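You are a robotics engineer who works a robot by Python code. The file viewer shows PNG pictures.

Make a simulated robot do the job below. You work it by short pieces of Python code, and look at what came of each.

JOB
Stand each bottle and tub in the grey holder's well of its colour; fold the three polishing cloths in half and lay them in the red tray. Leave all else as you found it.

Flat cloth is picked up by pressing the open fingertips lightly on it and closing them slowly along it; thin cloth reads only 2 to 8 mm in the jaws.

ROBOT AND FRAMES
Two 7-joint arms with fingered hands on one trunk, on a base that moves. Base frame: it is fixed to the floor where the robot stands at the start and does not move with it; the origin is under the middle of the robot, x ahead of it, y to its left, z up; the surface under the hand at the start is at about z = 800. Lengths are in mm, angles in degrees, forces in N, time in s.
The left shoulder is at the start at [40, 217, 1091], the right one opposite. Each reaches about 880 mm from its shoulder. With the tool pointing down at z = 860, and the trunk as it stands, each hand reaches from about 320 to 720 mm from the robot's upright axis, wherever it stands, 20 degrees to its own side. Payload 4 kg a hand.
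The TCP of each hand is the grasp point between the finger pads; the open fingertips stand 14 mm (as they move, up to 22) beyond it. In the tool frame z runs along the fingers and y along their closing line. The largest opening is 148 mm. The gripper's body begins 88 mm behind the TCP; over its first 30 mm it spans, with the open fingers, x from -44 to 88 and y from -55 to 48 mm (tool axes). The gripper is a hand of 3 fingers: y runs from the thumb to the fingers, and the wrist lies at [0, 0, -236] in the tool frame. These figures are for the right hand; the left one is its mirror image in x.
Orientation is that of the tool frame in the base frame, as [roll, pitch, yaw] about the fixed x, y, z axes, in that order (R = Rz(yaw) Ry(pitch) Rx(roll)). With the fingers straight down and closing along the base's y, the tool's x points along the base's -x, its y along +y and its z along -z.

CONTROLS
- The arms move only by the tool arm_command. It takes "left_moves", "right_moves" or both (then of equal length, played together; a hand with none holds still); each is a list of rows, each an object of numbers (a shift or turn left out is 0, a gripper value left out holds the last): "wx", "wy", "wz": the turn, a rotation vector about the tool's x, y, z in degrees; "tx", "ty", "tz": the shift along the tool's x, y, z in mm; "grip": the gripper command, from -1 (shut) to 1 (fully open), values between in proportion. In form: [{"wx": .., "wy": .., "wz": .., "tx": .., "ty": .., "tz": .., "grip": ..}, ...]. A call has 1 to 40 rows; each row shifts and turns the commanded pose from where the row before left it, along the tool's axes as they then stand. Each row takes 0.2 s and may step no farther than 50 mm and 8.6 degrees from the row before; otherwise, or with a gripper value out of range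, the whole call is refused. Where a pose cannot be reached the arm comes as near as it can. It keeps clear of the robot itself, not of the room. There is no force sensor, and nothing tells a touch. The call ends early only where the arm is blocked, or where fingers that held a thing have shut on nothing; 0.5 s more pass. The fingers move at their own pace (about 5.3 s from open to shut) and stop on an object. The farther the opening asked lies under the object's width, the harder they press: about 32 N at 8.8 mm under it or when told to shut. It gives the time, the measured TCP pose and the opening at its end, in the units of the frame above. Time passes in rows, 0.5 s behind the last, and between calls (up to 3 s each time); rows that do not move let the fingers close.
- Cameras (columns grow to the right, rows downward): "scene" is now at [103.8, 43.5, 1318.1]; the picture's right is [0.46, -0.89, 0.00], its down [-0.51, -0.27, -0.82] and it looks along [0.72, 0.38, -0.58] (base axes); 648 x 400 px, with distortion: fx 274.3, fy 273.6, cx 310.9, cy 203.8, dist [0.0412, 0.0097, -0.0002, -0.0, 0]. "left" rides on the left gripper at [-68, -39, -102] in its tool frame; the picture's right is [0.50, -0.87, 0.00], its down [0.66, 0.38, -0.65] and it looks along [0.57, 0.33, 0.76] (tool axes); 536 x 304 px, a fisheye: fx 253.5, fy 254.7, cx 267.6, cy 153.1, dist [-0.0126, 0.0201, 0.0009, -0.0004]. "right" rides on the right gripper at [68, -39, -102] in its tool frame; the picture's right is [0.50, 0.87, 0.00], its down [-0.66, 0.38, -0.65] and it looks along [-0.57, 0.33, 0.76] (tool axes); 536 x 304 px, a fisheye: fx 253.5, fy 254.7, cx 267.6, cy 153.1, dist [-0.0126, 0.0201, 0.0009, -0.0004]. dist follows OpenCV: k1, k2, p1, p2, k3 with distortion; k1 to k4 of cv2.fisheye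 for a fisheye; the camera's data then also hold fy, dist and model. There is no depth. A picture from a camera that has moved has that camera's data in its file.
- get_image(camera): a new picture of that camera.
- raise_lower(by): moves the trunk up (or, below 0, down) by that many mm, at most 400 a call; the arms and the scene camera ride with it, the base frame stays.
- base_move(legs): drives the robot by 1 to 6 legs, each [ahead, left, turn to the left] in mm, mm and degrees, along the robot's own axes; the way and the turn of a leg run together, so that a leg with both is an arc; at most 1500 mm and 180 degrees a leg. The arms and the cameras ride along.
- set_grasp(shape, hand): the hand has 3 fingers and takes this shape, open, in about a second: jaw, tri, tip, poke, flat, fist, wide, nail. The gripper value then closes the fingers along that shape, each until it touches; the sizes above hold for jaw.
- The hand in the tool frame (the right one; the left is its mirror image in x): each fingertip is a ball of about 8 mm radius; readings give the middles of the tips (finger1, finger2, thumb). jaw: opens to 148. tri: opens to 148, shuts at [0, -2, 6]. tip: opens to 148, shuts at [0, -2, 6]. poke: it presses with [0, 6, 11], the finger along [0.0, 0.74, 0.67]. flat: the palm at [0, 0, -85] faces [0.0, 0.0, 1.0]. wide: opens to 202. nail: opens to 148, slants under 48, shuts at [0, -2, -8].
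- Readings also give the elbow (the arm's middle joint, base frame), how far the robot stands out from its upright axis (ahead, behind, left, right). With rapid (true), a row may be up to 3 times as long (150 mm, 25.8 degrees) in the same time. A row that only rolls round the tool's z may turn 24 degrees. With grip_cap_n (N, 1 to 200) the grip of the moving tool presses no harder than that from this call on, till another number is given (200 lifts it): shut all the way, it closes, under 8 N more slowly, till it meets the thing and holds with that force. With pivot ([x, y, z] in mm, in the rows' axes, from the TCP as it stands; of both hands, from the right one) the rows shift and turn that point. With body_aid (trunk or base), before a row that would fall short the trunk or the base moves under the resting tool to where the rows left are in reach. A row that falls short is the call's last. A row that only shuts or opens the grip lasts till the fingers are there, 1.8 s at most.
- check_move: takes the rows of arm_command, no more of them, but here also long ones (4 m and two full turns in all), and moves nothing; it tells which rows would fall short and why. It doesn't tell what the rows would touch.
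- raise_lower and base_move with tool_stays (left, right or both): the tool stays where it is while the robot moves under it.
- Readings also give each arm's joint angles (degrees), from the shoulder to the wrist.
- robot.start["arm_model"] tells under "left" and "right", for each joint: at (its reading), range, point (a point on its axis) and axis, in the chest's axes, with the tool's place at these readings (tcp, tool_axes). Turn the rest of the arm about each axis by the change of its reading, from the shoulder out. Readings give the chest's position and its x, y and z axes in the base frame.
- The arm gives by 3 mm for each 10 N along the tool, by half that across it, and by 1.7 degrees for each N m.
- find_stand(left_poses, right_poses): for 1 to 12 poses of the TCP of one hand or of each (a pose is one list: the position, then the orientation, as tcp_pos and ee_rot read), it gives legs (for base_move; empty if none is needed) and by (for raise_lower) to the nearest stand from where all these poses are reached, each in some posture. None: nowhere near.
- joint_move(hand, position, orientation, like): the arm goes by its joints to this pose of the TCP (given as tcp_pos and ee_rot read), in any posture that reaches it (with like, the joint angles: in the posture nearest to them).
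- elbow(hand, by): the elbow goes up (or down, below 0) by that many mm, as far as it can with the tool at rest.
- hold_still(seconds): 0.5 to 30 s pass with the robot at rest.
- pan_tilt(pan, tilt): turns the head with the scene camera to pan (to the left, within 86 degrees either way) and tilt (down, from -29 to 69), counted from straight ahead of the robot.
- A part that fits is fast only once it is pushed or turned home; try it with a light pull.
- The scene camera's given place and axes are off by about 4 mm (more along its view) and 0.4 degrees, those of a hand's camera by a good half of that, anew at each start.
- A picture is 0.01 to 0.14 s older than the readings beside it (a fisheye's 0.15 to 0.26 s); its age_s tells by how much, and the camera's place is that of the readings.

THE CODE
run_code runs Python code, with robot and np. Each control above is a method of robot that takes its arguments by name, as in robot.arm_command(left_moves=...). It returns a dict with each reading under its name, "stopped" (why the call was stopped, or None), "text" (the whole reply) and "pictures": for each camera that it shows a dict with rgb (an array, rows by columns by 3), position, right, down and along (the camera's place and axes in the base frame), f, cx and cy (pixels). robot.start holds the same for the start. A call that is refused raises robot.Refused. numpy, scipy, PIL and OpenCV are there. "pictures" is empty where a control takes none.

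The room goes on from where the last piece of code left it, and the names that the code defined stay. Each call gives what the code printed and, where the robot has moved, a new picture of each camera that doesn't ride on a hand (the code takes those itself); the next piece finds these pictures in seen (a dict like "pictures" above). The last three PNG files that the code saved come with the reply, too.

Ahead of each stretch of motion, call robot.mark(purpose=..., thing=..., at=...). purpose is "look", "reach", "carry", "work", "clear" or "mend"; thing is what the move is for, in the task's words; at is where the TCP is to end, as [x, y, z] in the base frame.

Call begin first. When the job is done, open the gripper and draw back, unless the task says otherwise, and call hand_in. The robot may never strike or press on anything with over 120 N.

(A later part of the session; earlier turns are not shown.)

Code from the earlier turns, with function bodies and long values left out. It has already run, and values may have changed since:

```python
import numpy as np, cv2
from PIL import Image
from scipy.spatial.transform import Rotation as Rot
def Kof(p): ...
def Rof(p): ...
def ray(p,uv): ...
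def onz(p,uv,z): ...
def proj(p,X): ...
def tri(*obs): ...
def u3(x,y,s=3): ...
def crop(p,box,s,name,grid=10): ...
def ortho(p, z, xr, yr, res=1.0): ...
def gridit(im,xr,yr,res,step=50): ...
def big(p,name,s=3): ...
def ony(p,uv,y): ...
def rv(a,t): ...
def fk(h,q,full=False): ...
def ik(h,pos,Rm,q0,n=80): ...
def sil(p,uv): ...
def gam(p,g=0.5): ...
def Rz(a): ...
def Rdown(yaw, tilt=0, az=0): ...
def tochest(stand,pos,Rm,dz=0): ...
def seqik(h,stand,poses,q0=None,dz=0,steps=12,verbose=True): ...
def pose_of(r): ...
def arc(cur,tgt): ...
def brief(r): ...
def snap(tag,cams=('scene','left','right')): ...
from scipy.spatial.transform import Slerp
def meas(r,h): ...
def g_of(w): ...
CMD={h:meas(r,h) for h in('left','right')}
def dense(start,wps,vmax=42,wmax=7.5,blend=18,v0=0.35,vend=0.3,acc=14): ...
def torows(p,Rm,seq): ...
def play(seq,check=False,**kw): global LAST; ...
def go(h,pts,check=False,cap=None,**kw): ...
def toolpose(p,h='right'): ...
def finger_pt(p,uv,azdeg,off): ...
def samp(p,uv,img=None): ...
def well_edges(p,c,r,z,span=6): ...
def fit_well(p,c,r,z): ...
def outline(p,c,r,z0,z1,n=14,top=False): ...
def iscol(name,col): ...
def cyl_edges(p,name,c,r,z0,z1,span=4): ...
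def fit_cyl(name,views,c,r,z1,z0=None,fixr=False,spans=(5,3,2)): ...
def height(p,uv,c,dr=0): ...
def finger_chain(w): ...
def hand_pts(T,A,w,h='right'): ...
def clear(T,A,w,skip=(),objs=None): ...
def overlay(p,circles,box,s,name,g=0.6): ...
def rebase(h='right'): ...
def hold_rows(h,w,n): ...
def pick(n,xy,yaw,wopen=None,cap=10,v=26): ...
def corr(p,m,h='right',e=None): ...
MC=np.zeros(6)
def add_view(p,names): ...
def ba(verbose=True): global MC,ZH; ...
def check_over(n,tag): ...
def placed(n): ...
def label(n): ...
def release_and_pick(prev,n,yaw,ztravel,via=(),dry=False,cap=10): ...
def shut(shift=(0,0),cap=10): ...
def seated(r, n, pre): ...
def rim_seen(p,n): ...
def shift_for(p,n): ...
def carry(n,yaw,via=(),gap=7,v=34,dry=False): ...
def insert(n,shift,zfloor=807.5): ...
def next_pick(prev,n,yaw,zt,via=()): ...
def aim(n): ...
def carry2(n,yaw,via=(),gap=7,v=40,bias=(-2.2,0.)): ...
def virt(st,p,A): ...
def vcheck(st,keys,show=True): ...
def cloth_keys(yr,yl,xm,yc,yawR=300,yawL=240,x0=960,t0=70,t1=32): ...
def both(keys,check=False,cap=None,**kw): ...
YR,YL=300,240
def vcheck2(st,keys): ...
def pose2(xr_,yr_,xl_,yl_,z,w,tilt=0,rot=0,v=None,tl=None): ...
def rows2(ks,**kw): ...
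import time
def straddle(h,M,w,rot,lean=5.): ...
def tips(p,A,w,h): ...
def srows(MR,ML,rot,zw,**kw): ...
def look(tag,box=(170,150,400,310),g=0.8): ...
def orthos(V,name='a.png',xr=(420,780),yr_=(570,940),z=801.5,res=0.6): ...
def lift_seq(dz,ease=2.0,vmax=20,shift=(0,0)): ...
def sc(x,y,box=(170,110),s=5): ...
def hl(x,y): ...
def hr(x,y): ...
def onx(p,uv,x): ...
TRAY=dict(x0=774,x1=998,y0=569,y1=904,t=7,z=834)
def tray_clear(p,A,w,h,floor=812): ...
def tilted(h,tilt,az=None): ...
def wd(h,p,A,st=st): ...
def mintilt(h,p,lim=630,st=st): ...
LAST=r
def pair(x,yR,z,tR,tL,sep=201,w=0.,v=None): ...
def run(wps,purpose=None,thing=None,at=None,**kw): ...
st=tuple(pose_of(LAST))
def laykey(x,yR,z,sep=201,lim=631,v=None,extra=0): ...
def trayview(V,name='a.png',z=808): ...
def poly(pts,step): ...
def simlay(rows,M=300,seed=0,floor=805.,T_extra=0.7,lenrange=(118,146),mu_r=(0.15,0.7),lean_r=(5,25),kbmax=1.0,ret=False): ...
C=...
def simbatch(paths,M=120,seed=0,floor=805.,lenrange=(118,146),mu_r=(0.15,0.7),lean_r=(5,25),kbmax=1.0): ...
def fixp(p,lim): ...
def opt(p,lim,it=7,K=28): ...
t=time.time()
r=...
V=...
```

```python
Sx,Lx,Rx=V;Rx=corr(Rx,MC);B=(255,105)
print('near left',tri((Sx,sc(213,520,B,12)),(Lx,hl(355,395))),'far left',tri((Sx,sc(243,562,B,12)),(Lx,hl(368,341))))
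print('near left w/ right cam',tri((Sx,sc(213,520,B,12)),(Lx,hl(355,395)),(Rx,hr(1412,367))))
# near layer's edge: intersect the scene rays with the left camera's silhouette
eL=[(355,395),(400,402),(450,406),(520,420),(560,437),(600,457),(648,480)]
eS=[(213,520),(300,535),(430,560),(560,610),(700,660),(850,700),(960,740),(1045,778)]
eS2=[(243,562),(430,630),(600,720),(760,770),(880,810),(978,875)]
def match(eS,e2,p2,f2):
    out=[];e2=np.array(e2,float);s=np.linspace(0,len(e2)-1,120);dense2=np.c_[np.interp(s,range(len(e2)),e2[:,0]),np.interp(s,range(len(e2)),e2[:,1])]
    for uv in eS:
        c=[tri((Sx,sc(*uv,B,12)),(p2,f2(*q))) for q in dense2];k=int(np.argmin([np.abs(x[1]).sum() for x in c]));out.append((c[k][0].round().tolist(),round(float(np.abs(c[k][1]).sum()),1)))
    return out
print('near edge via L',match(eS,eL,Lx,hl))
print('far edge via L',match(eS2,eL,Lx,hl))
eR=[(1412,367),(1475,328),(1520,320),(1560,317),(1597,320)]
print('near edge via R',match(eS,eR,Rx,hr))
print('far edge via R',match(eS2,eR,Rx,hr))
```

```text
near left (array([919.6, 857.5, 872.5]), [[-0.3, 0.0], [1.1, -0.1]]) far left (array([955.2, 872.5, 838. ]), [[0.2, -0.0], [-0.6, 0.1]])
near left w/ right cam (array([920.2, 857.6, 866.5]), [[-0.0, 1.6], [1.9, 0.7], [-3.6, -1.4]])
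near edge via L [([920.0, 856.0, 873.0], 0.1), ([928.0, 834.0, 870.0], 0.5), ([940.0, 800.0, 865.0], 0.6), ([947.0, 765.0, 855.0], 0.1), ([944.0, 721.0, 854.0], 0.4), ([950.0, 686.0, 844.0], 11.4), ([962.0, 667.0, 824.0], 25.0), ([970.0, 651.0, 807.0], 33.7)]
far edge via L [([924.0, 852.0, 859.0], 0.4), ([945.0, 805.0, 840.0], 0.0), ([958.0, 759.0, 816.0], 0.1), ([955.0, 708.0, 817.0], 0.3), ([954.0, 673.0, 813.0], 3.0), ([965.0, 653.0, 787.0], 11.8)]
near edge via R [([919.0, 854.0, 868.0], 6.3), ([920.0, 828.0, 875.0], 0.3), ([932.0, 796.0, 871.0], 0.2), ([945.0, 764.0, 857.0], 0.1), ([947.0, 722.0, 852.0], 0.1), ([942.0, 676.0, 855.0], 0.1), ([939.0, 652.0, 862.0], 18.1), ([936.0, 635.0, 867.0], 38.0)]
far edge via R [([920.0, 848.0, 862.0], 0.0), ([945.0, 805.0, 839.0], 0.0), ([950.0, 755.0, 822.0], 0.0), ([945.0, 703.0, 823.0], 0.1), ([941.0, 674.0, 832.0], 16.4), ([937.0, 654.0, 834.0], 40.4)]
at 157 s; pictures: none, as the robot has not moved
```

```python
def score(c,M=80,seed=0):
    a=simbatch(c,M=M,seed=seed,lenrange=(108,125),lean_r=(10,40),mu_r=(0.25,0.9));b=simbatch(c,M=M,seed=seed+50,lenrange=(135,158),lean_r=(-3,18),mu_r=(0.25,0.9));return a,b
def fixp(p,lim,end=(816,854),z0=972):
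    p=p.copy();p[-1]=end
    for _ in range(30):
        p[:,0]=np.minimum(p[:,0],956);p[:,1]=np.maximum(p[:,1],854);p[0,1]=max(p[0,1],z0)
        for i in range(len(p)-1):
            d=p[i+1]-p[i];n=np.linalg.norm(d)
            if n>lim:
                e=d*(1-lim/n)
                if i==len(p)-2: p[i]+=e
                else: p[i]+=e/2;p[i+1]-=e/2
    return p
def opt(p,lim,it=8,K=24):
    rng=np.random.default_rng(1);p=fixp(np.array(p,float),lim);sg=11
    for k in range(it):
        c=[p]+[fixp(p+rng.normal(0,sg,p.shape),lim) for _ in range(K-1)];a,b=score(c,70,k);o=np.argsort(-a*b)[:5];p=fixp(np.mean([c[i] for i in o],0),lim);sg*=0.85
    print(lim,p.round().astype(int).tolist(),np.round(score([p],500,99),2).ravel());return p
P1=opt([(956,975),(868,905),(832,862),(816,854)],125)
P2=opt([(956,975),(880,905),(816,854)],125)
P3=opt([(900,985),(956,985),(882,918),(838,860),(816,854)],115)
P4=opt([(870,990),(913,985),(954,970),(920,935),(880,903),(846,874),(816,854)],49)
```

```text
125 [[954, 974], [868, 885], [835, 863], [816, 854]] [0.75 0.91]
125 [[955, 974], [870, 885], [816, 854]] [0.76 0.92]
115 [[910, 998], [955, 994], [889, 903], [833, 855], [816, 854]] [0.71 0.84]
49 [[875, 991], [916, 998], [948, 970], [936, 924], [896, 899], [851, 885], [816, 854]] [0.49 0.83]
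at 157 s; pictures: none, as the robot has not moved
```

```python
def flick_rows(yR,sep=201,dz=0,xe=817):
    ks=[pair(872,yR+2,888+dz,50,49,sep),pair(xe+8,yR+4,860+dz,36,29,sep),pair(xe,yR+4,854+dz,34,25,sep)]
    return {h:[k[h] for k in ks] for h in('right','left')}
def check_flick(seq):
    for h in seq:
        ch=[(*CMD[h],0)]+seq[h];cl=[]
        for i in range(len(ch)):
            for j in (i+1,i+2):
                if j<len(ch):
                    sl=Slerp([0,1],Rot.from_matrix([ch[i][1],ch[j][1]]))
                    cl+=[(tray_clear(ch[i][0]+(ch[j][0]-ch[i][0])*s,sl(s).as_matrix(),10,h),wd(h,ch[i][0]+(ch[j][0]-ch[i][0])*s,sl(s).as_matrix(),st)) for s in np.linspace(0,1,8)]
        print(h,'clear',min(c[0] for c in cl),'reach',round(max(c[1] for c in cl)),[(round(np.linalg.norm([x['tx'],x['ty'],x['tz']])),round(np.linalg.norm([x['wx'],x['wy'],x['wz']]),1)) for x in torows(*CMD[h],seq[h])])
    return 'every row is in reach' in play(seq,check=True)['text']
print(np.round(score([[(954,975),(872,888),(825,860),(817,854)]],500,99),2).ravel())
seq=flick_rows(628)
if check_flick(seq):
    robot.mark(purpose="carry",thing="beige polishing cloth",at=[817,632,854])
    r=play(seq,rapid=True)
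    V=look('beige_laid2',(200,100,430,290));trayview(V,'c.png')
```

```text
[0.74 0.92]
right clear 10.4 reach 636 [(120, np.float64(19.8)), (55, np.float64(14.6)), (10, np.float64(2.1))]
left clear 6.5 reach 635 [(120, np.float64(19.6)), (55, np.float64(19.6)), (10, np.float64(3.9))]
3 rows; every row is in reach
left fingertips at the last pose, as now bent (base frame): [[817.0, 839.0, 854.0], [812.0, 830.0, 848.0], [825.0, 829.0, 853.0]]
right fingertips at the last pose, as now bent (base frame): [[821.0, 625.0, 851.0], [813.0, 638.0, 851.0], [823.0, 635.0, 856.0]]
t 160.3 3 rows right at [817.8 631.5 854.3] off [ 0.8 -0.5  0.3] ang [-0.1  0.3  0. ] w 11.5 q [88, -10, -96, 44, -130, 72, 27] elb [576.0, 318.0, 1080.0] chest [170.1, 335.7, 1092.5]
t 160.3 3 rows left at [817.  832.6 853.7] off [ 0.  -0.4 -0.3] ang [-0.2  0.1 -0.2] w 12.9 q [88, 27, -90, 45, -126, 77, -45] elb [439.0, 773.0, 1080.0] chest [170.1, 335.7, 1092.5]
at 160 s; pictures: scene, b.png, a.png, c.png
```

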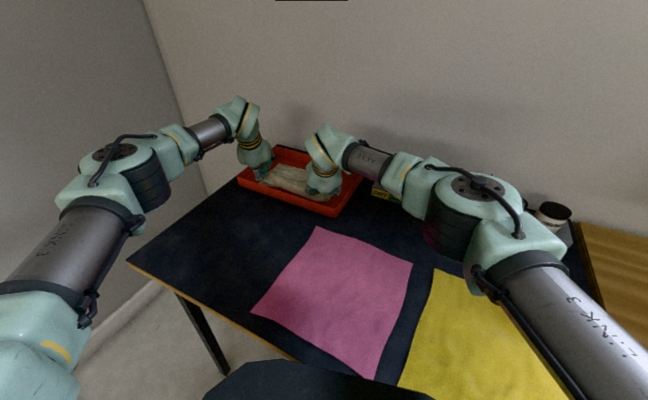

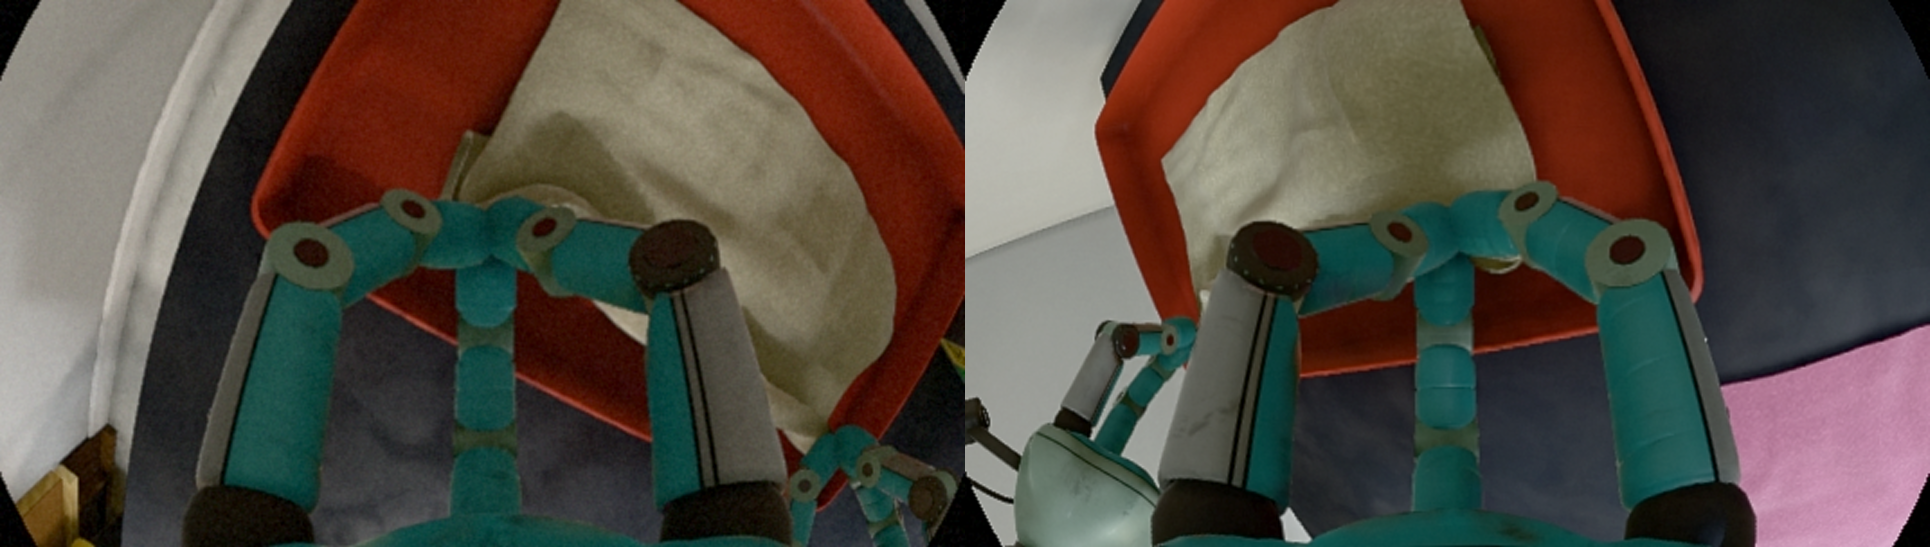

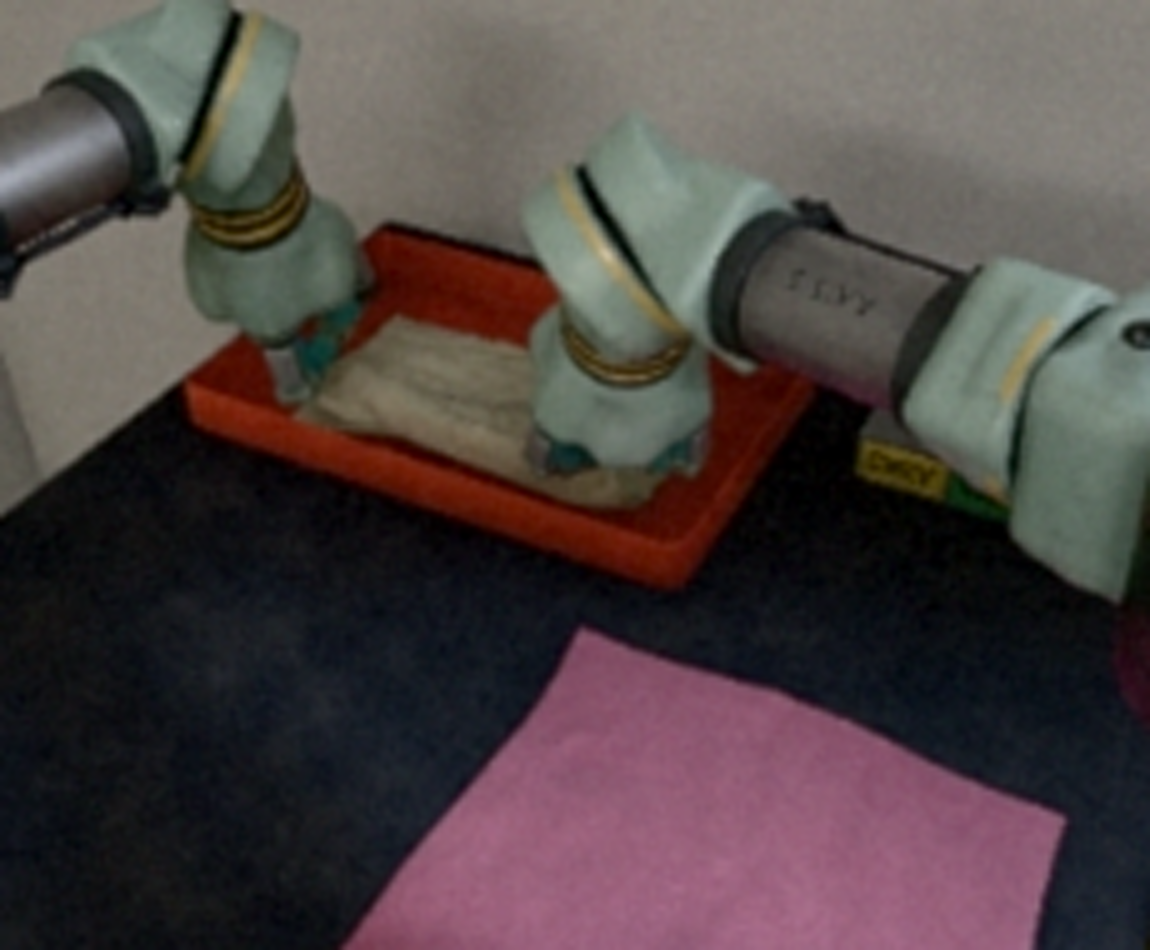

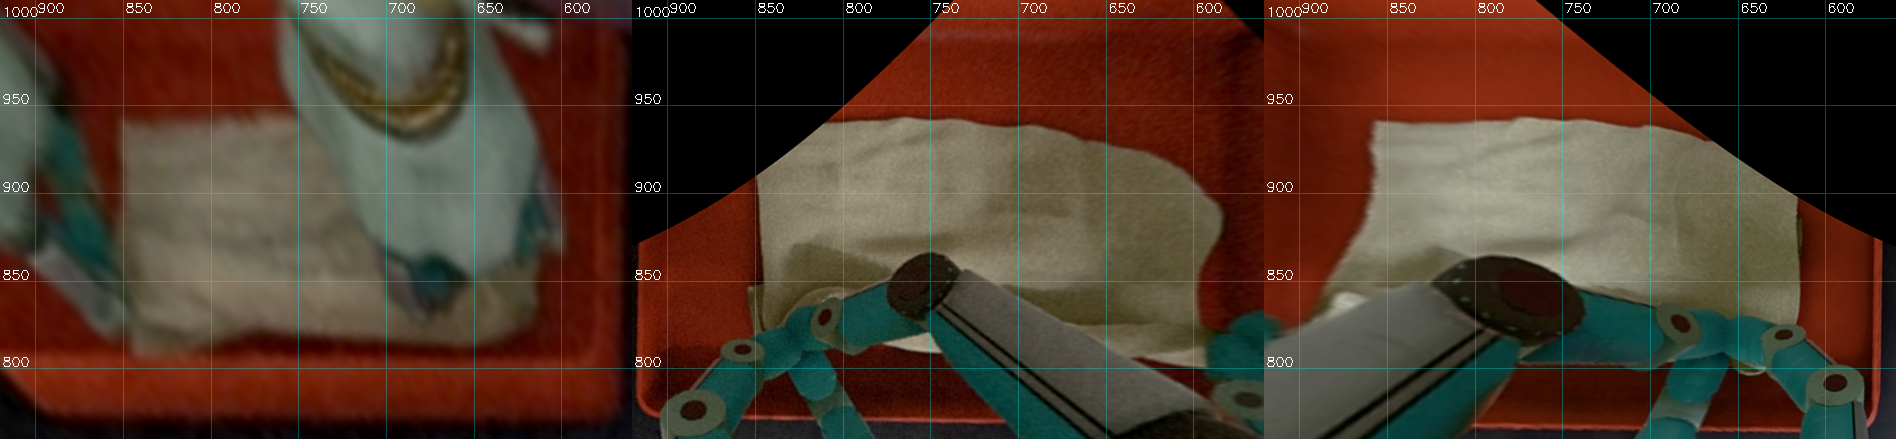

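```python
for x in (915,925,935,945):
    for z in (842,848,854,860):
        o=[]
        for h,y in (('right',632),('left',833)):
            p=np.array([x,y,z],float);t=mintilt(h,p,635,st);o.append((t,tray_clear(p,tilted(h,min(t,80)),10,h,810),tray_clear(p+[0,0,3],tilted(h,min(t,80)),32,h,810)))
        print(x,z,o)
def body_clear(p,A):
    o=[]
    for back,rad in ((100,56),(130,52),(170,45),(200,48),(236,70)):
        c=p-back*A[:,2];o.append(c[2]-rad*np.sqrt(max(0,1-A[2,2]**2))-(834 if c[0]>720 else 802))
    return round(min(o))
p=np.array([930,632,852.]);print(body_clear(p,tilted('right',63)))
```

```text
915 842 [(62, -10.2, -10.2), (56, -1.0, -2.6)]
915 848 [(61, -3.8, -3.9), (56, 5.0, 3.4)]
915 854 [(60, 2.8, 2.6), (55, 12.1, 10.0)]
915 860 [(60, 8.8, 8.3), (54, 19.1, 16.5)]
925 842 [(99, -10.5, -10.5), (63, -8.2, -8.2)]
925 848 [(69, -9.8, -9.1), (62, -1.2, -1.2)]
925 854 [(67, -2.3, -2.0), (61, 5.9, 5.9)]
925 860 [(66, 4.5, 4.7), (60, 12.9, 13.0)]
935 842 [(99, -10.5, -10.5), (99, -10.5, -10.5)]
935 848 [(99, -10.5, -10.5), (99, -10.5, -10.5)]
935 854 [(99, -10.5, -10.5), (99, -10.5, -10.5)]
935 860 [(99, -6.8, -5.3), (71, 2.1, 1.4)]
945 842 [(99, -10.5, -10.5), (99, -10.5, -10.5)]
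945 848 [(99, -10.5, -10.5), (99, -10.5, -10.5)]
945 854 [(99, -10.5, -10.5), (99, -10.5, -10.5)]
945 860 [(99, -6.8, -5.3), (99, -5.9, -7.2)]
14
at 160 s; pictures: none, as the robot has not moved
```

```python
AZ={'right':36,'left':20};DZ=4
def tilted(h,tilt,az=None):
    az=AZ[h] if az is None else az
    ax=np.array([np.sin(np.radians(az)),-np.cos(np.radians(az)),0])
    return rv(ax,np.radians(tilt))@Rdown(YR if h=='right' else YL,5*max(0,1-tilt/70),270 if h=='right' else 90)
def wd(h,p,A,st_=None,dz=None): return np.linalg.norm(tochest(st if st_ is None else st_,np.array(p)-236*A[:,2],np.eye(3),DZ if dz is None else dz)[0]-[36,-218.6 if h=='right' else 214.6,1])
def mintilt(h,p,lim=630,st_=None,dz=None):
    for t in range(0,86):
        if wd(h,p,tilted(h,t),st_,dz)<=lim: return t
    return 99
for dz in (-56,-96):
  for yR in (625,637):
    for x in (920,930):
      for z in (850,856):
        o=[]
        for h,y in (('right',yR),('left',yR+201)):
            p=np.array([x,y,z],float);t=min(80,mintilt(h,p,636,st,dz));o.append((t,tray_clear(p,tilted(h,t),10,h,810),tray_clear(p+[0,0,3],tilted(h,t),32,h,810),body_clear(p,tilted(h,t))))
        print(dz,yR,x,z,o)
print(LAST['chest position'],LAST['chest axes'])
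```

```text
-56 625 920 850 [(55, -0.3, -2.0, 29), (52, 10.7, 7.5, 33)]
-56 625 920 856 [(55, 5.5, 3.8, 35), (52, 16.7, 13.5, 39)]
-56 625 930 850 [(59, -2.9, -3.9, 20), (57, 5.6, 4.6, 23)]
-56 625 930 856 [(59, 3.1, 1.8, 26), (57, 11.6, 10.6, 29)]
-56 637 920 850 [(59, -1.5, -1.2, 20), (54, 8.8, 6.3, 29)]
-56 637 920 856 [(59, 4.4, 4.6, 26), (54, 14.8, 12.3, 35)]
-56 637 930 850 [(63, -4.7, -4.4, 12), (59, 3.6, 3.5, 19)]
-56 637 930 856 [(63, 1.2, 1.5, 18), (59, 9.6, 9.5, 25)]
-96 625 920 850 [(55, -0.3, -2.0, 29), (52, 10.7, 7.5, 33)]
-96 625 920 856 [(55, 5.5, 3.8, 35), (52, 16.7, 13.5, 39)]
-96 625 930 850 [(58, -2.3, -3.5, 23), (56, 6.7, 5.2, 25)]
-96 625 930 856 [(58, 3.7, 2.3, 29), (56, 12.7, 11.2, 31)]
-96 637 920 850 [(58, -0.7, -0.4, 23), (54, 8.8, 6.3, 29)]
-96 637 920 856 [(58, 5.3, 5.2, 29), (54, 14.8, 12.3, 35)]
-96 637 930 850 [(61, -3.1, -2.8, 16), (58, 4.6, 4.0, 21)]
-96 637 930 856 [(61, 2.8, 3.1, 22), (58, 10.6, 10.0, 27)]
[170.1, 335.7, 1092.5] [[0.9654, 0.2609, -0.0058], [-0.2609, 0.9654, -0.0016], [0.0052, 0.003, 1.0]]
at 160 s; pictures: none, as the robot has not moved
```

```python
def hk(x,yR,z,t,sep=201,v=None): return pair(x,yR,z,t,t-3,sep,0.,v)
r=run([hk(820,631,930,32),hk(800,630,995,30),hk(752,628,995,27),hk(742,628,968,26)],"mend","beige polishing cloth",vmax=26,wmax=6,blend=12,acc=5)
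if r:
    r=robot.raise_lower(by=-75,tool_stays='both');LAST=r;brief(r)
    for h in('left','right'): rebase(h)
    DZ=r['chest position'][2]-1088;st=tuple(pose_of(r))
    V=look('beige_before_rim',(200,90,430,280))
```

```text
14 rows; every row is in reach
left fingertips at the last pose, as now bent (base frame): [[742.0, 835.0, 968.0], [737.0, 826.0, 962.0], [749.0, 825.0, 967.0]]
right fingertips at the last pose, as now bent (base frame): [[746.0, 621.0, 965.0], [738.0, 634.0, 966.0], [748.0, 631.0, 969.0]]
t 163.4 14 rows right at [742.5 628.  968.3] off [ 0.5 -0.   0.3] ang [-0.2 -0.   0.1] w 11.5 q [103, -9, -94, 55, -122, 91, 25] elb [572.0, 310.0, 1170.0] chest [169.6, 336.1, 1092.6]
t 163.4 14 rows left at [741.1 829.1 968.7] off [-0.9  0.1  0.7] ang [-0.3 -0.2 -0.1] w 12.6 q [101, 40, -93, 71, -129, 94, -40] elb [376.0, 832.0, 1151.0] chest [169.6, 336.1, 1092.6]
t 165.4 stopped None base [163.7, 329.9, 15.0] chest [169.2, 335.6, 1018.1]
  left [741.1, 828.4, 968.7] [-166.3, 20.3, -117.1] w 12.6 q [109, 36, -94, 65, -126, 102, -48] elb [381.0, 815.0, 1120.1]
  right [742.3, 628.1, 969.3] [-155.8, 0.1, -60.5] w 11.5 q [110, -12, -93, 46, -118, 97, 15] elb [551.0, 321.0, 1136.9]
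at 166 s; pictures: scene, b.png, a.png
```

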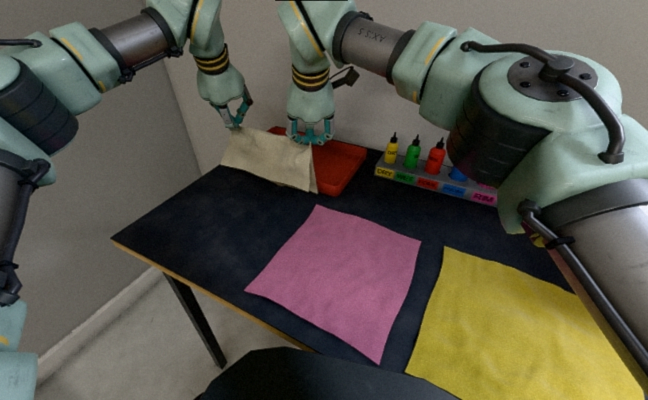

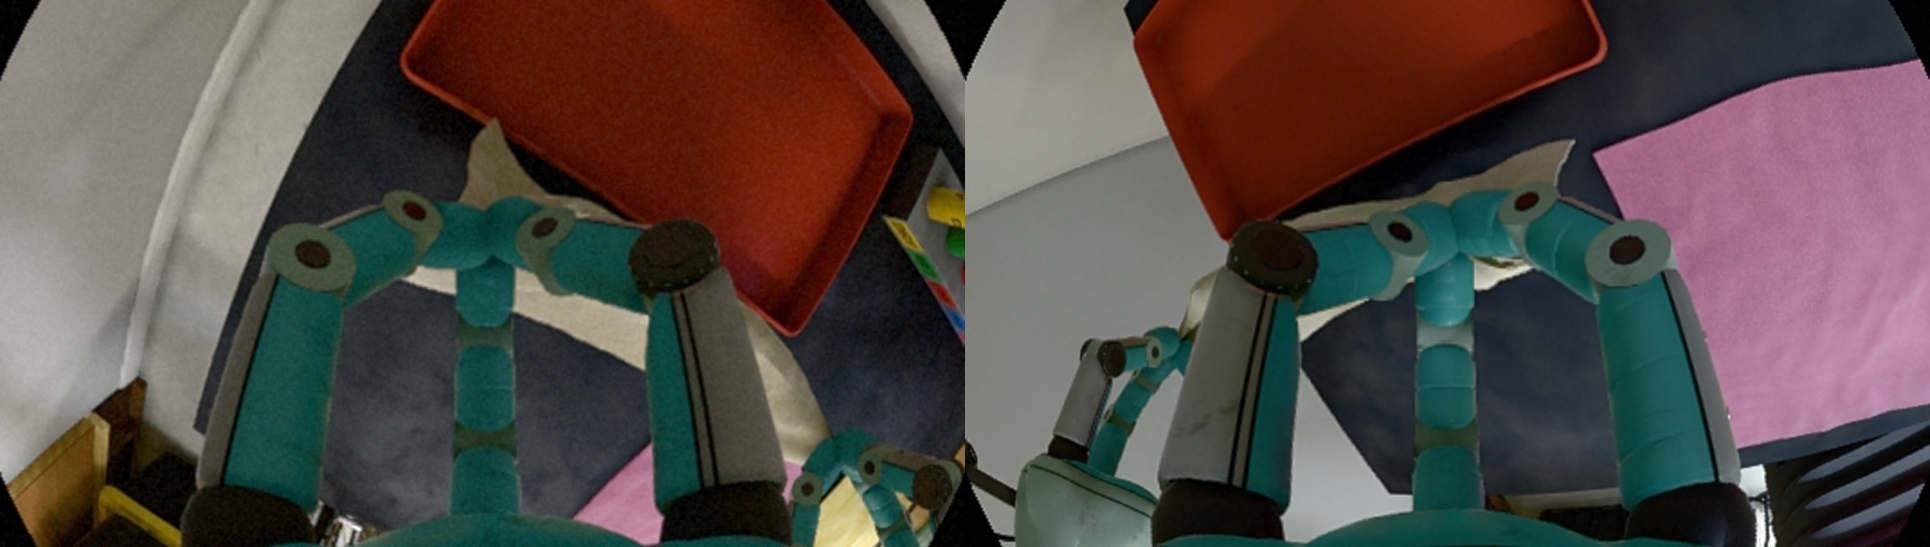

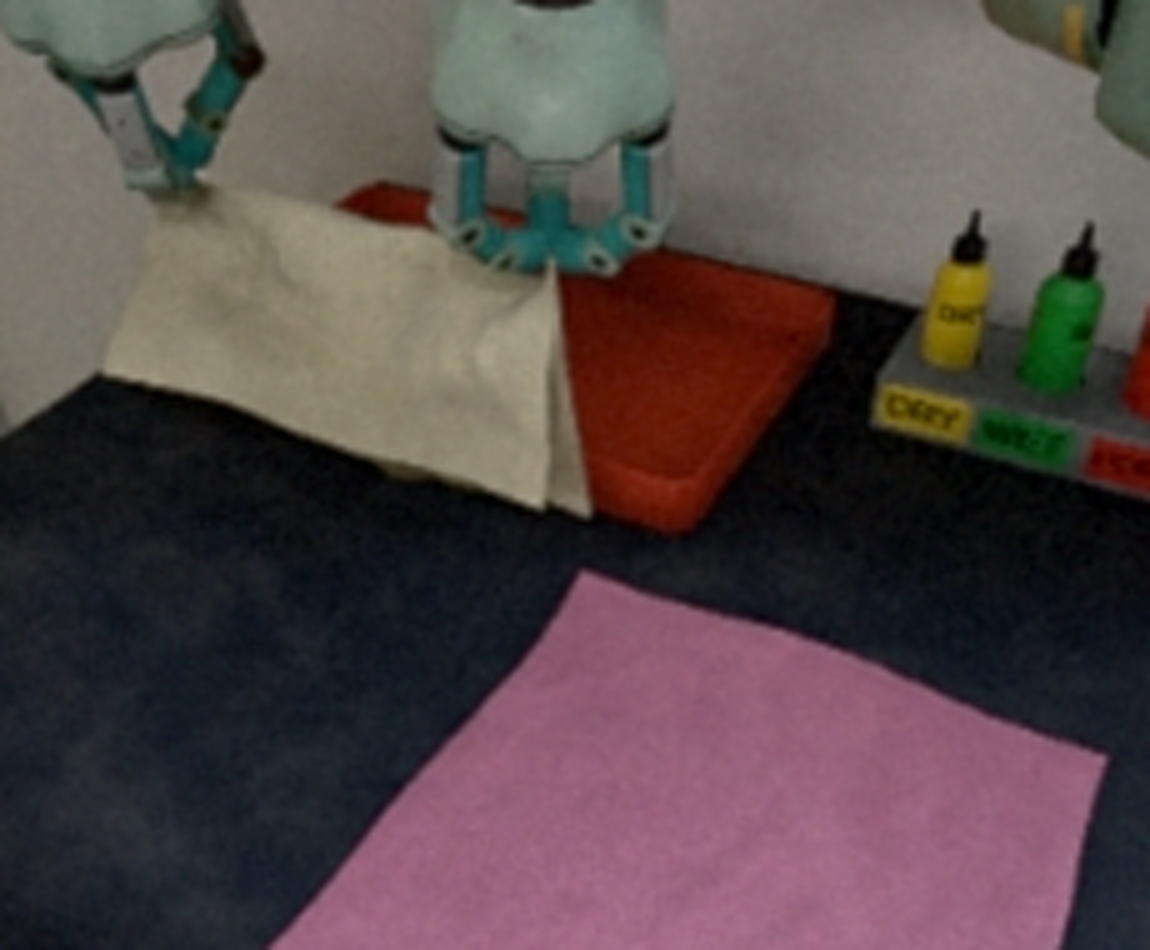

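```python
Sx,Lx,Rx=V;Rx=corr(Rx,MC);B=(200,90)
print('far right',tri((Sx,sc(591,518,B)),(Rx,hr(1575,139))))
for z in (815,825,835,845): print('far left at',z,onz(Lx,hl(496,118),z).round(),'rim',onz(Lx,hl(520,137),833).round())
print('near left',[onx(Sx,sc(104,373,B),x).tolist() for x in (700,715,730)],'near right',[onx(Sx,sc(544,511,B),x).tolist() for x in (715,730)])
print('far mid',[onx(Sx,sc(405,480,B),x).tolist() for x in (740,755)])
```

```text
far right (array([741. , 606.7, 825.6]), [[-0.4, -0.1], [0.7, -0.6]])
far left at 815 [786. 842. 815.] rim [782. 825. 833.]
far left at 825 [785. 842. 825.] rim [782. 825. 833.]
far left at 835 [785. 842. 835.] rim [782. 825. 833.]
far left at 845 [784. 842. 845.] rim [782. 825. 833.]
near left [[700.0, 866.0, 856.0], [715.0, 882.0, 843.0], [730.0, 899.0, 829.0]] near right [[715.0, 618.0, 844.0], [730.0, 626.0, 830.0]]
far mid [[740.0, 712.0, 813.0], [755.0, 723.0, 800.0]]
at 166 s; pictures: none, as the robot has not moved
```

```python
def lk(x,yR,z,lim=633,sep=201,extra=0,tmin=0,v=None):
    return pair(x,yR,z,max(tmin,min(76,mintilt('right',(x,yR,z),lim)+extra)),max(tmin-3,min(76,mintilt('left',(x,yR+sep,z),lim)+extra)),sep,0.,v)
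def lay_in(yR,ze=856,xe=927,sep=201,pre=(),floor=810):
    wps=list(pre)+[lk(790,yR,925,sep=sep,tmin=30),lk(860,yR,893+(ze-856)*0.5,sep=sep,tmin=43,extra=2),lk(xe-22,yR,ze+11,sep=sep,extra=1,v=14),lk(xe,yR,ze,635,sep=sep,v=10)]
    seq=dense({h:(*CMD[h],0.) for h in('right','left')},wps,vmax=20,wmax=5,blend=5,acc=4)
    print('clear',[min(tray_clear(p,A,10,h,floor) for p,A,_ in seq[h]) for h in seq],'reach',[int(max(wd(h,p,A) for p,A,_ in seq[h])) for h in seq]);return seq
seq=lay_in(628,pre=[hk(712,628,960,24),hk(714,628,947,24)])
if 'every row is in reach' in play(seq,check=True)['text']:
    robot.mark(purpose="carry",thing="beige polishing cloth",at=[927,628,856])
    r=play(seq)
    V=look('beige_laid3',(220,80,420,240));trayview(V,'c.png')
```

```text
clear [3.4, 12.7] reach [633, 633]
20 rows; every row is in reach
left fingertips at the last pose, as now bent (base frame): [[927.0, 835.0, 856.0], [927.0, 828.0, 847.0], [935.0, 826.0, 858.0]]
right fingertips at the last pose, as now bent (base frame): [[932.0, 623.0, 851.0], [924.0, 635.0, 853.0], [931.0, 631.0, 859.0]]
t 170.8 20 rows right at [926.7 628.2 854.9] off [-0.3  0.2 -1.1] ang [ 0.4 -0.1 -0. ] w 11.5 q [86, -4, -89, 41, -141, 43, 39] elb [594.0, 282.0, 995.0] chest [170.0, 335.1, 1018.1]
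t 170.8 20 rows left at [927.6 830.  855.5] off [ 0.6  1.  -0.5] ang [-0.   0.2  0.3] w 12.6 q [85, 20, -83, 38, -141, 47, -24] elb [461.0, 738.0, 995.0] chest [170.0, 335.1, 1018.1]
at 171 s; pictures: scene, b.png, a.png, c.png
```

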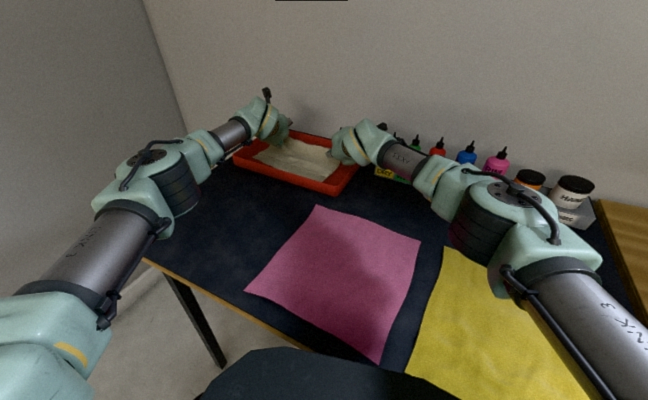

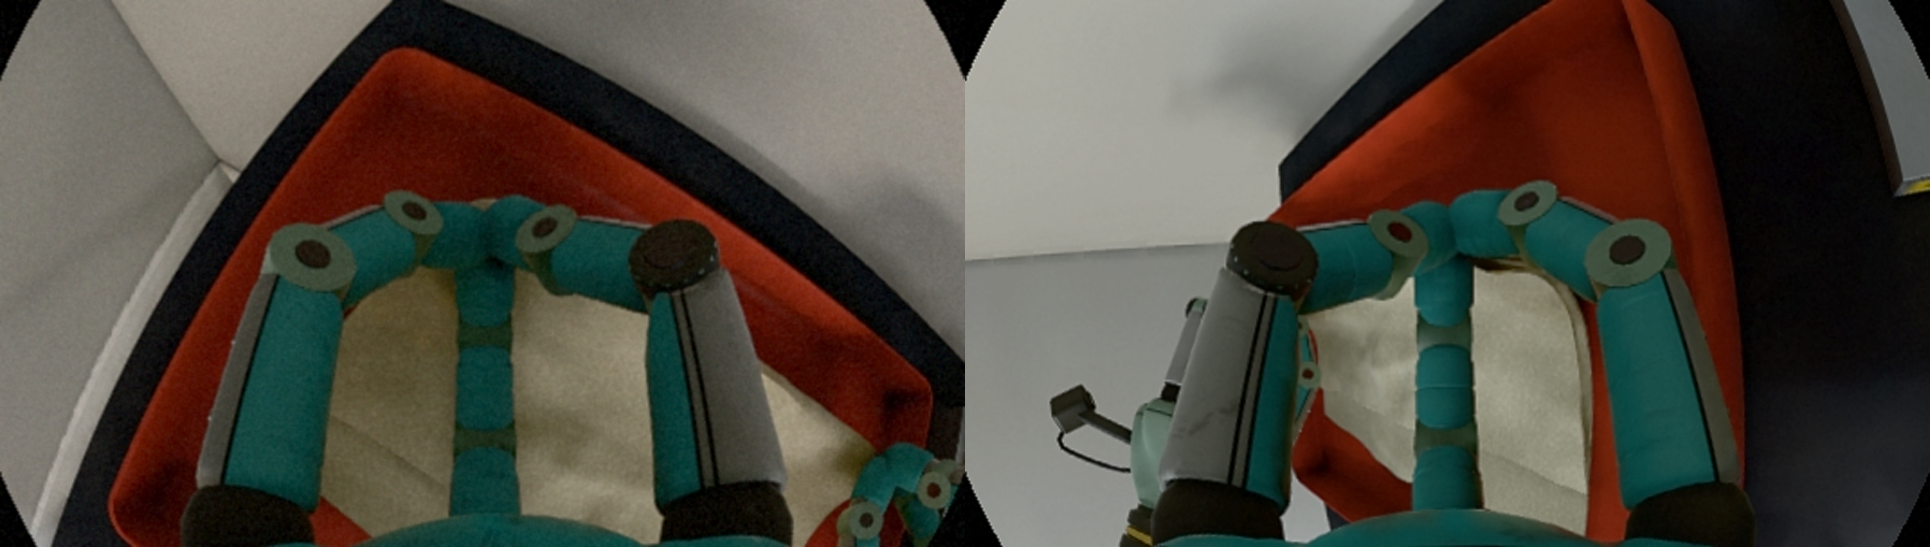

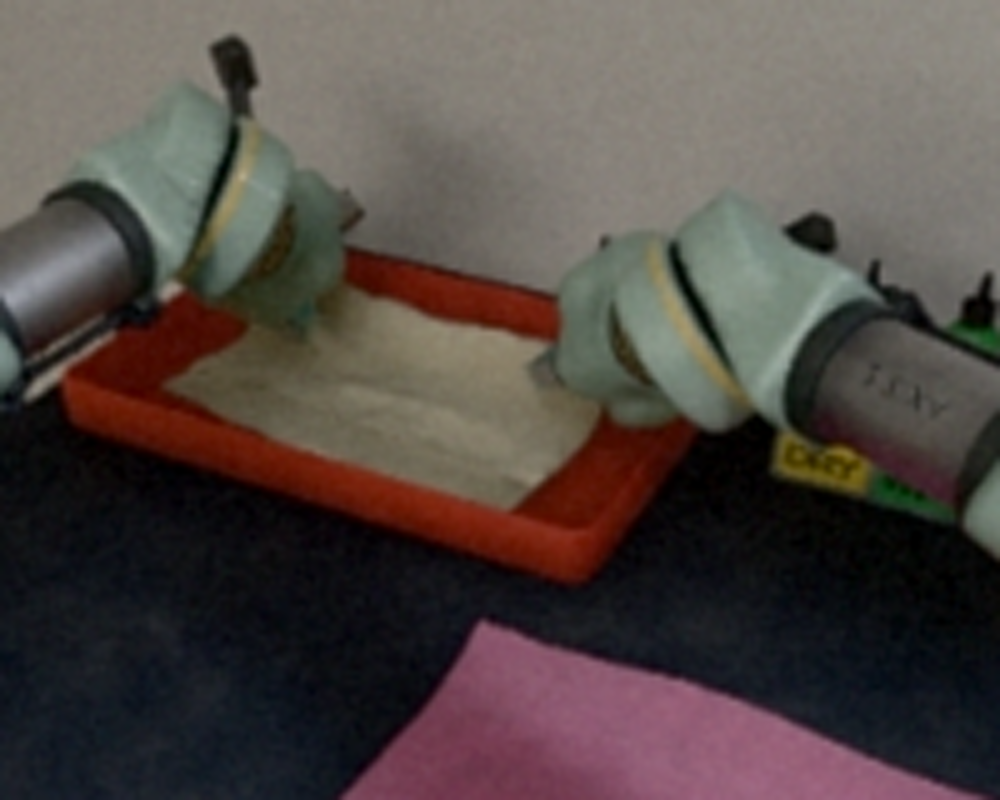

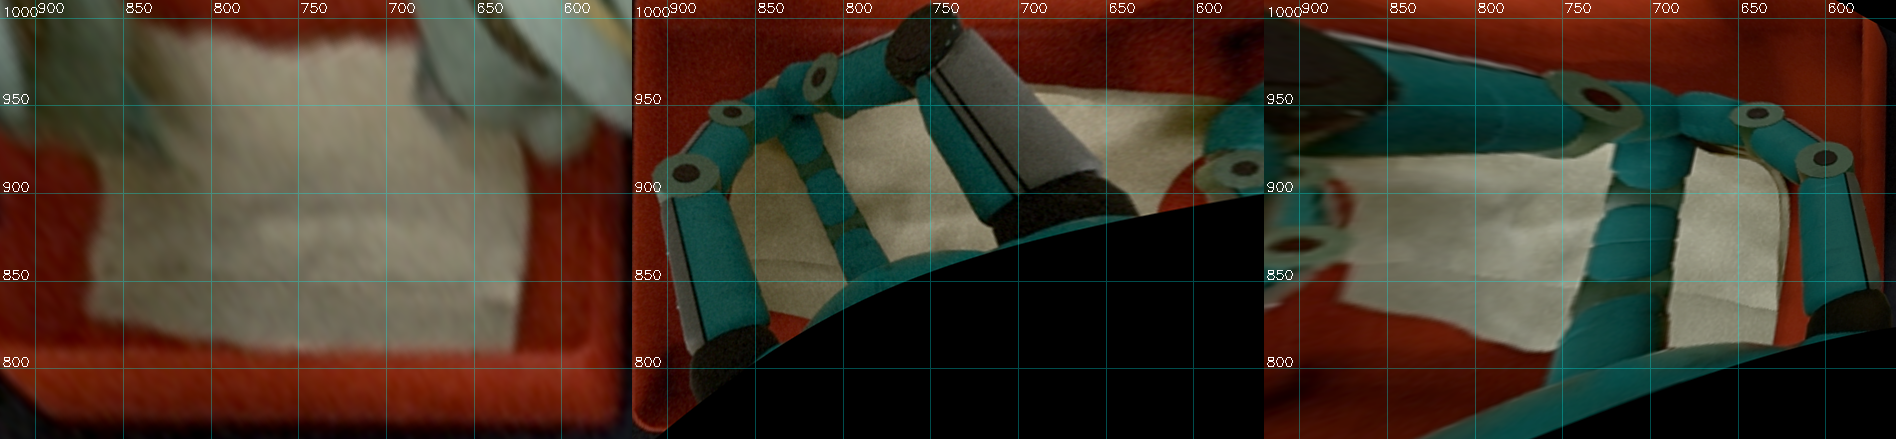

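```python
import inspect
V=look('pre_rel')
trayview(V,'c.png')
for h in ('right','left'):
    for w in (10,32,45):
        print(h,w,tips(CMD[h][0],CMD[h][1],w,h).tolist(),tray_clear(CMD[h][0],CMD[h][1],w,h,808))
print(TRAY, AZ)
```

```text
right 10 [[934.1, 620.0, 846.4], [922.1, 639.0, 848.3], [937.4, 633.8, 863.9]] 3.4
right 32 [[936.5, 610.8, 840.9], [914.3, 645.8, 844.4], [942.7, 636.2, 873.2]] -0.4
right 45 [[937.9, 605.4, 837.7], [909.8, 649.8, 842.1], [945.8, 637.7, 878.8]] -3.3
left 10 [[929.6, 843.1, 856.5], [925.8, 826.3, 842.0], [939.5, 823.1, 859.5]] 14.7
left 32 [[927.9, 853.4, 859.7], [920.8, 822.4, 833.0], [946.2, 816.5, 865.3]] 10.2
left 45 [[926.9, 859.6, 861.6], [917.9, 820.2, 827.6], [950.2, 812.7, 868.8]] 6.4
{'x0': 774, 'x1': 998, 'y0': 569, 'y1': 904, 't': 7, 'z': 834} {'right': 36, 'left': 20}
at 171 s; pictures: b.png, a.png, c.png
```

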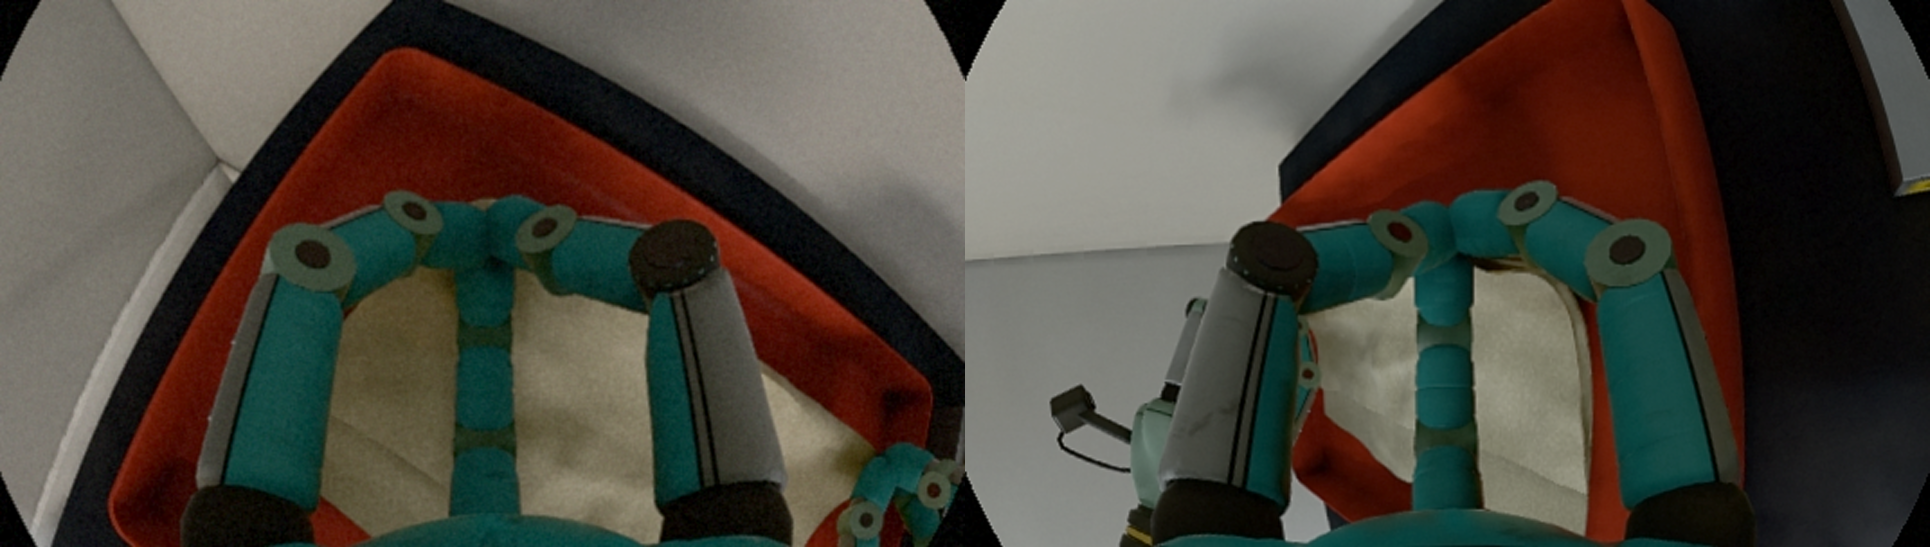

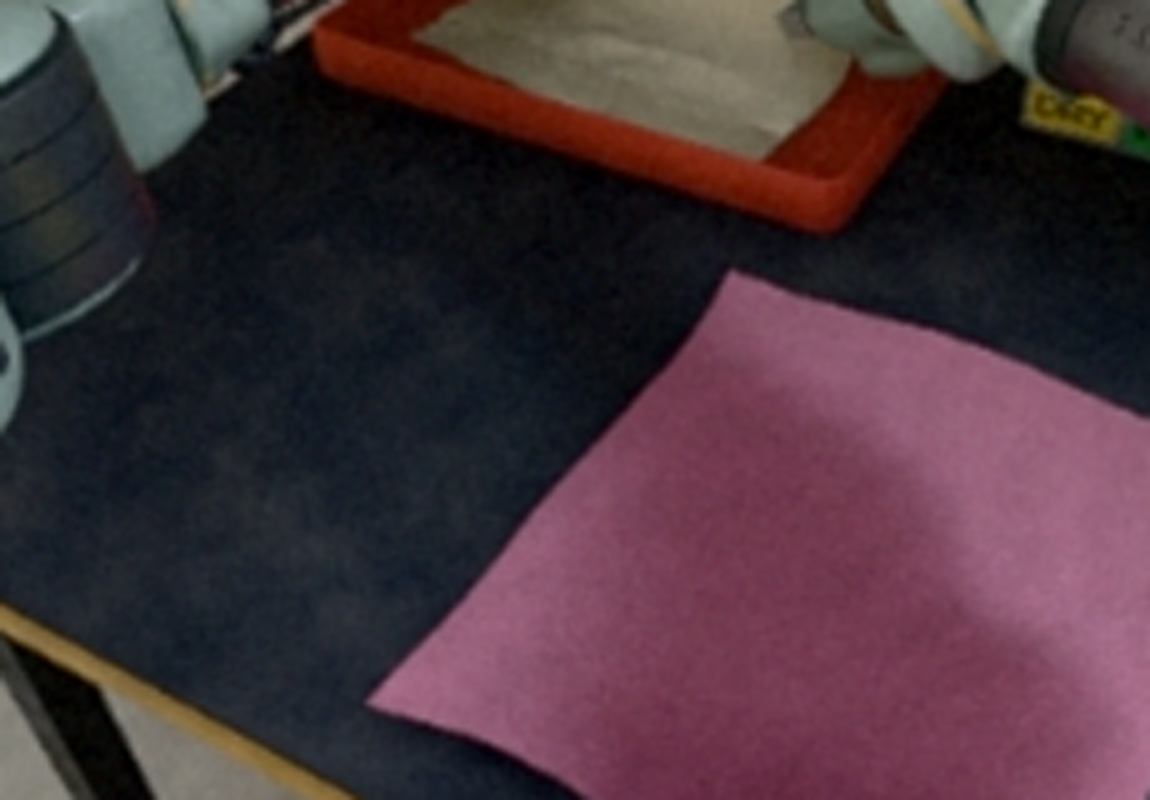

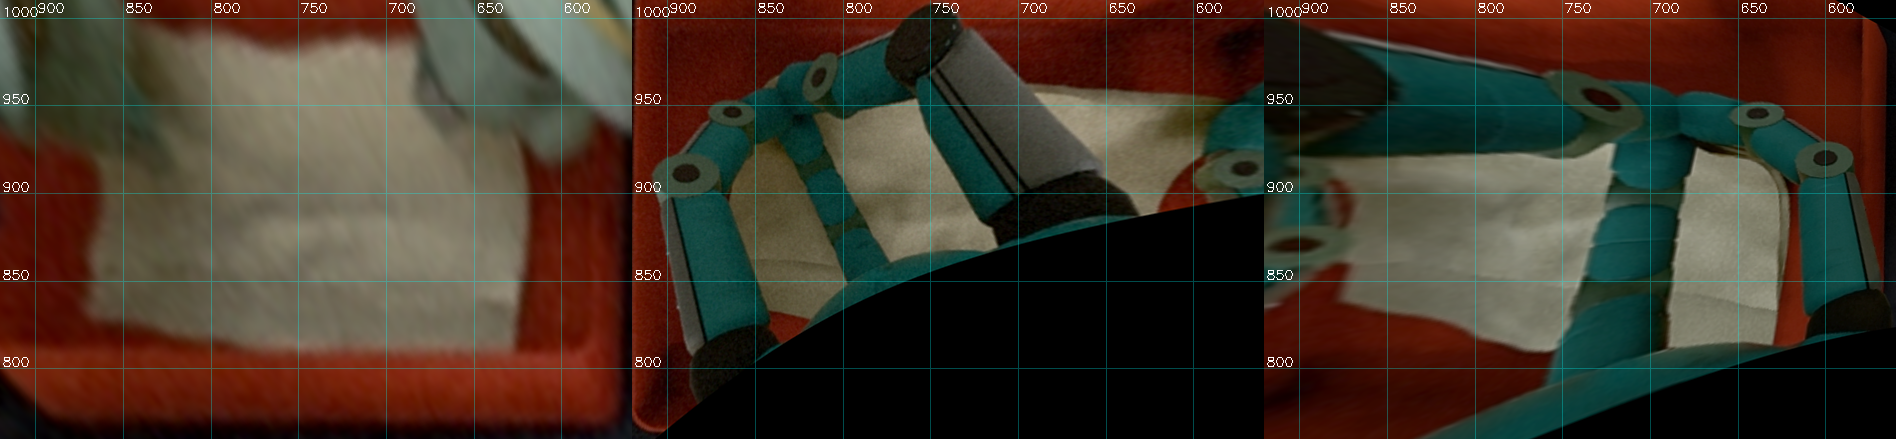

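```python
robot.mark(purpose='clear',thing='beige polishing cloth',at=[927,628,860])
seq={h:[(CMD[h][0]+[0,0,dz],CMD[h][1],w) for dz,w in ((0.5,16),(1.5,22),(2.5,28),(3.5,33),(4,34),(4,34))] for h in('right','left')}
r=play(seq)
V=look('rel1',box=(170,100,400,260))
trayview(V,'c.png')
```

```text
t 173.3 6 rows right at [927.2 628.1 858.3] off [ 0.2  0.1 -1.7] ang [ 0.4 -0.1  0.1] w 33.6 q [86, -4, -89, 41, -141, 43, 39] elb [594.0, 282.0, 997.0] chest [170.1, 335.0, 1018.1]
t 173.3 6 rows left at [928.  829.9 859.6] off [ 1.   0.9 -0.4] ang [-0.   0.1  0.3] w 33.2 q [86, 20, -83, 38, -141, 47, -24] elb [461.0, 738.0, 997.0] chest [170.1, 335.0, 1018.1]
at 173 s; pictures: scene, b.png, a.png, c.png
```

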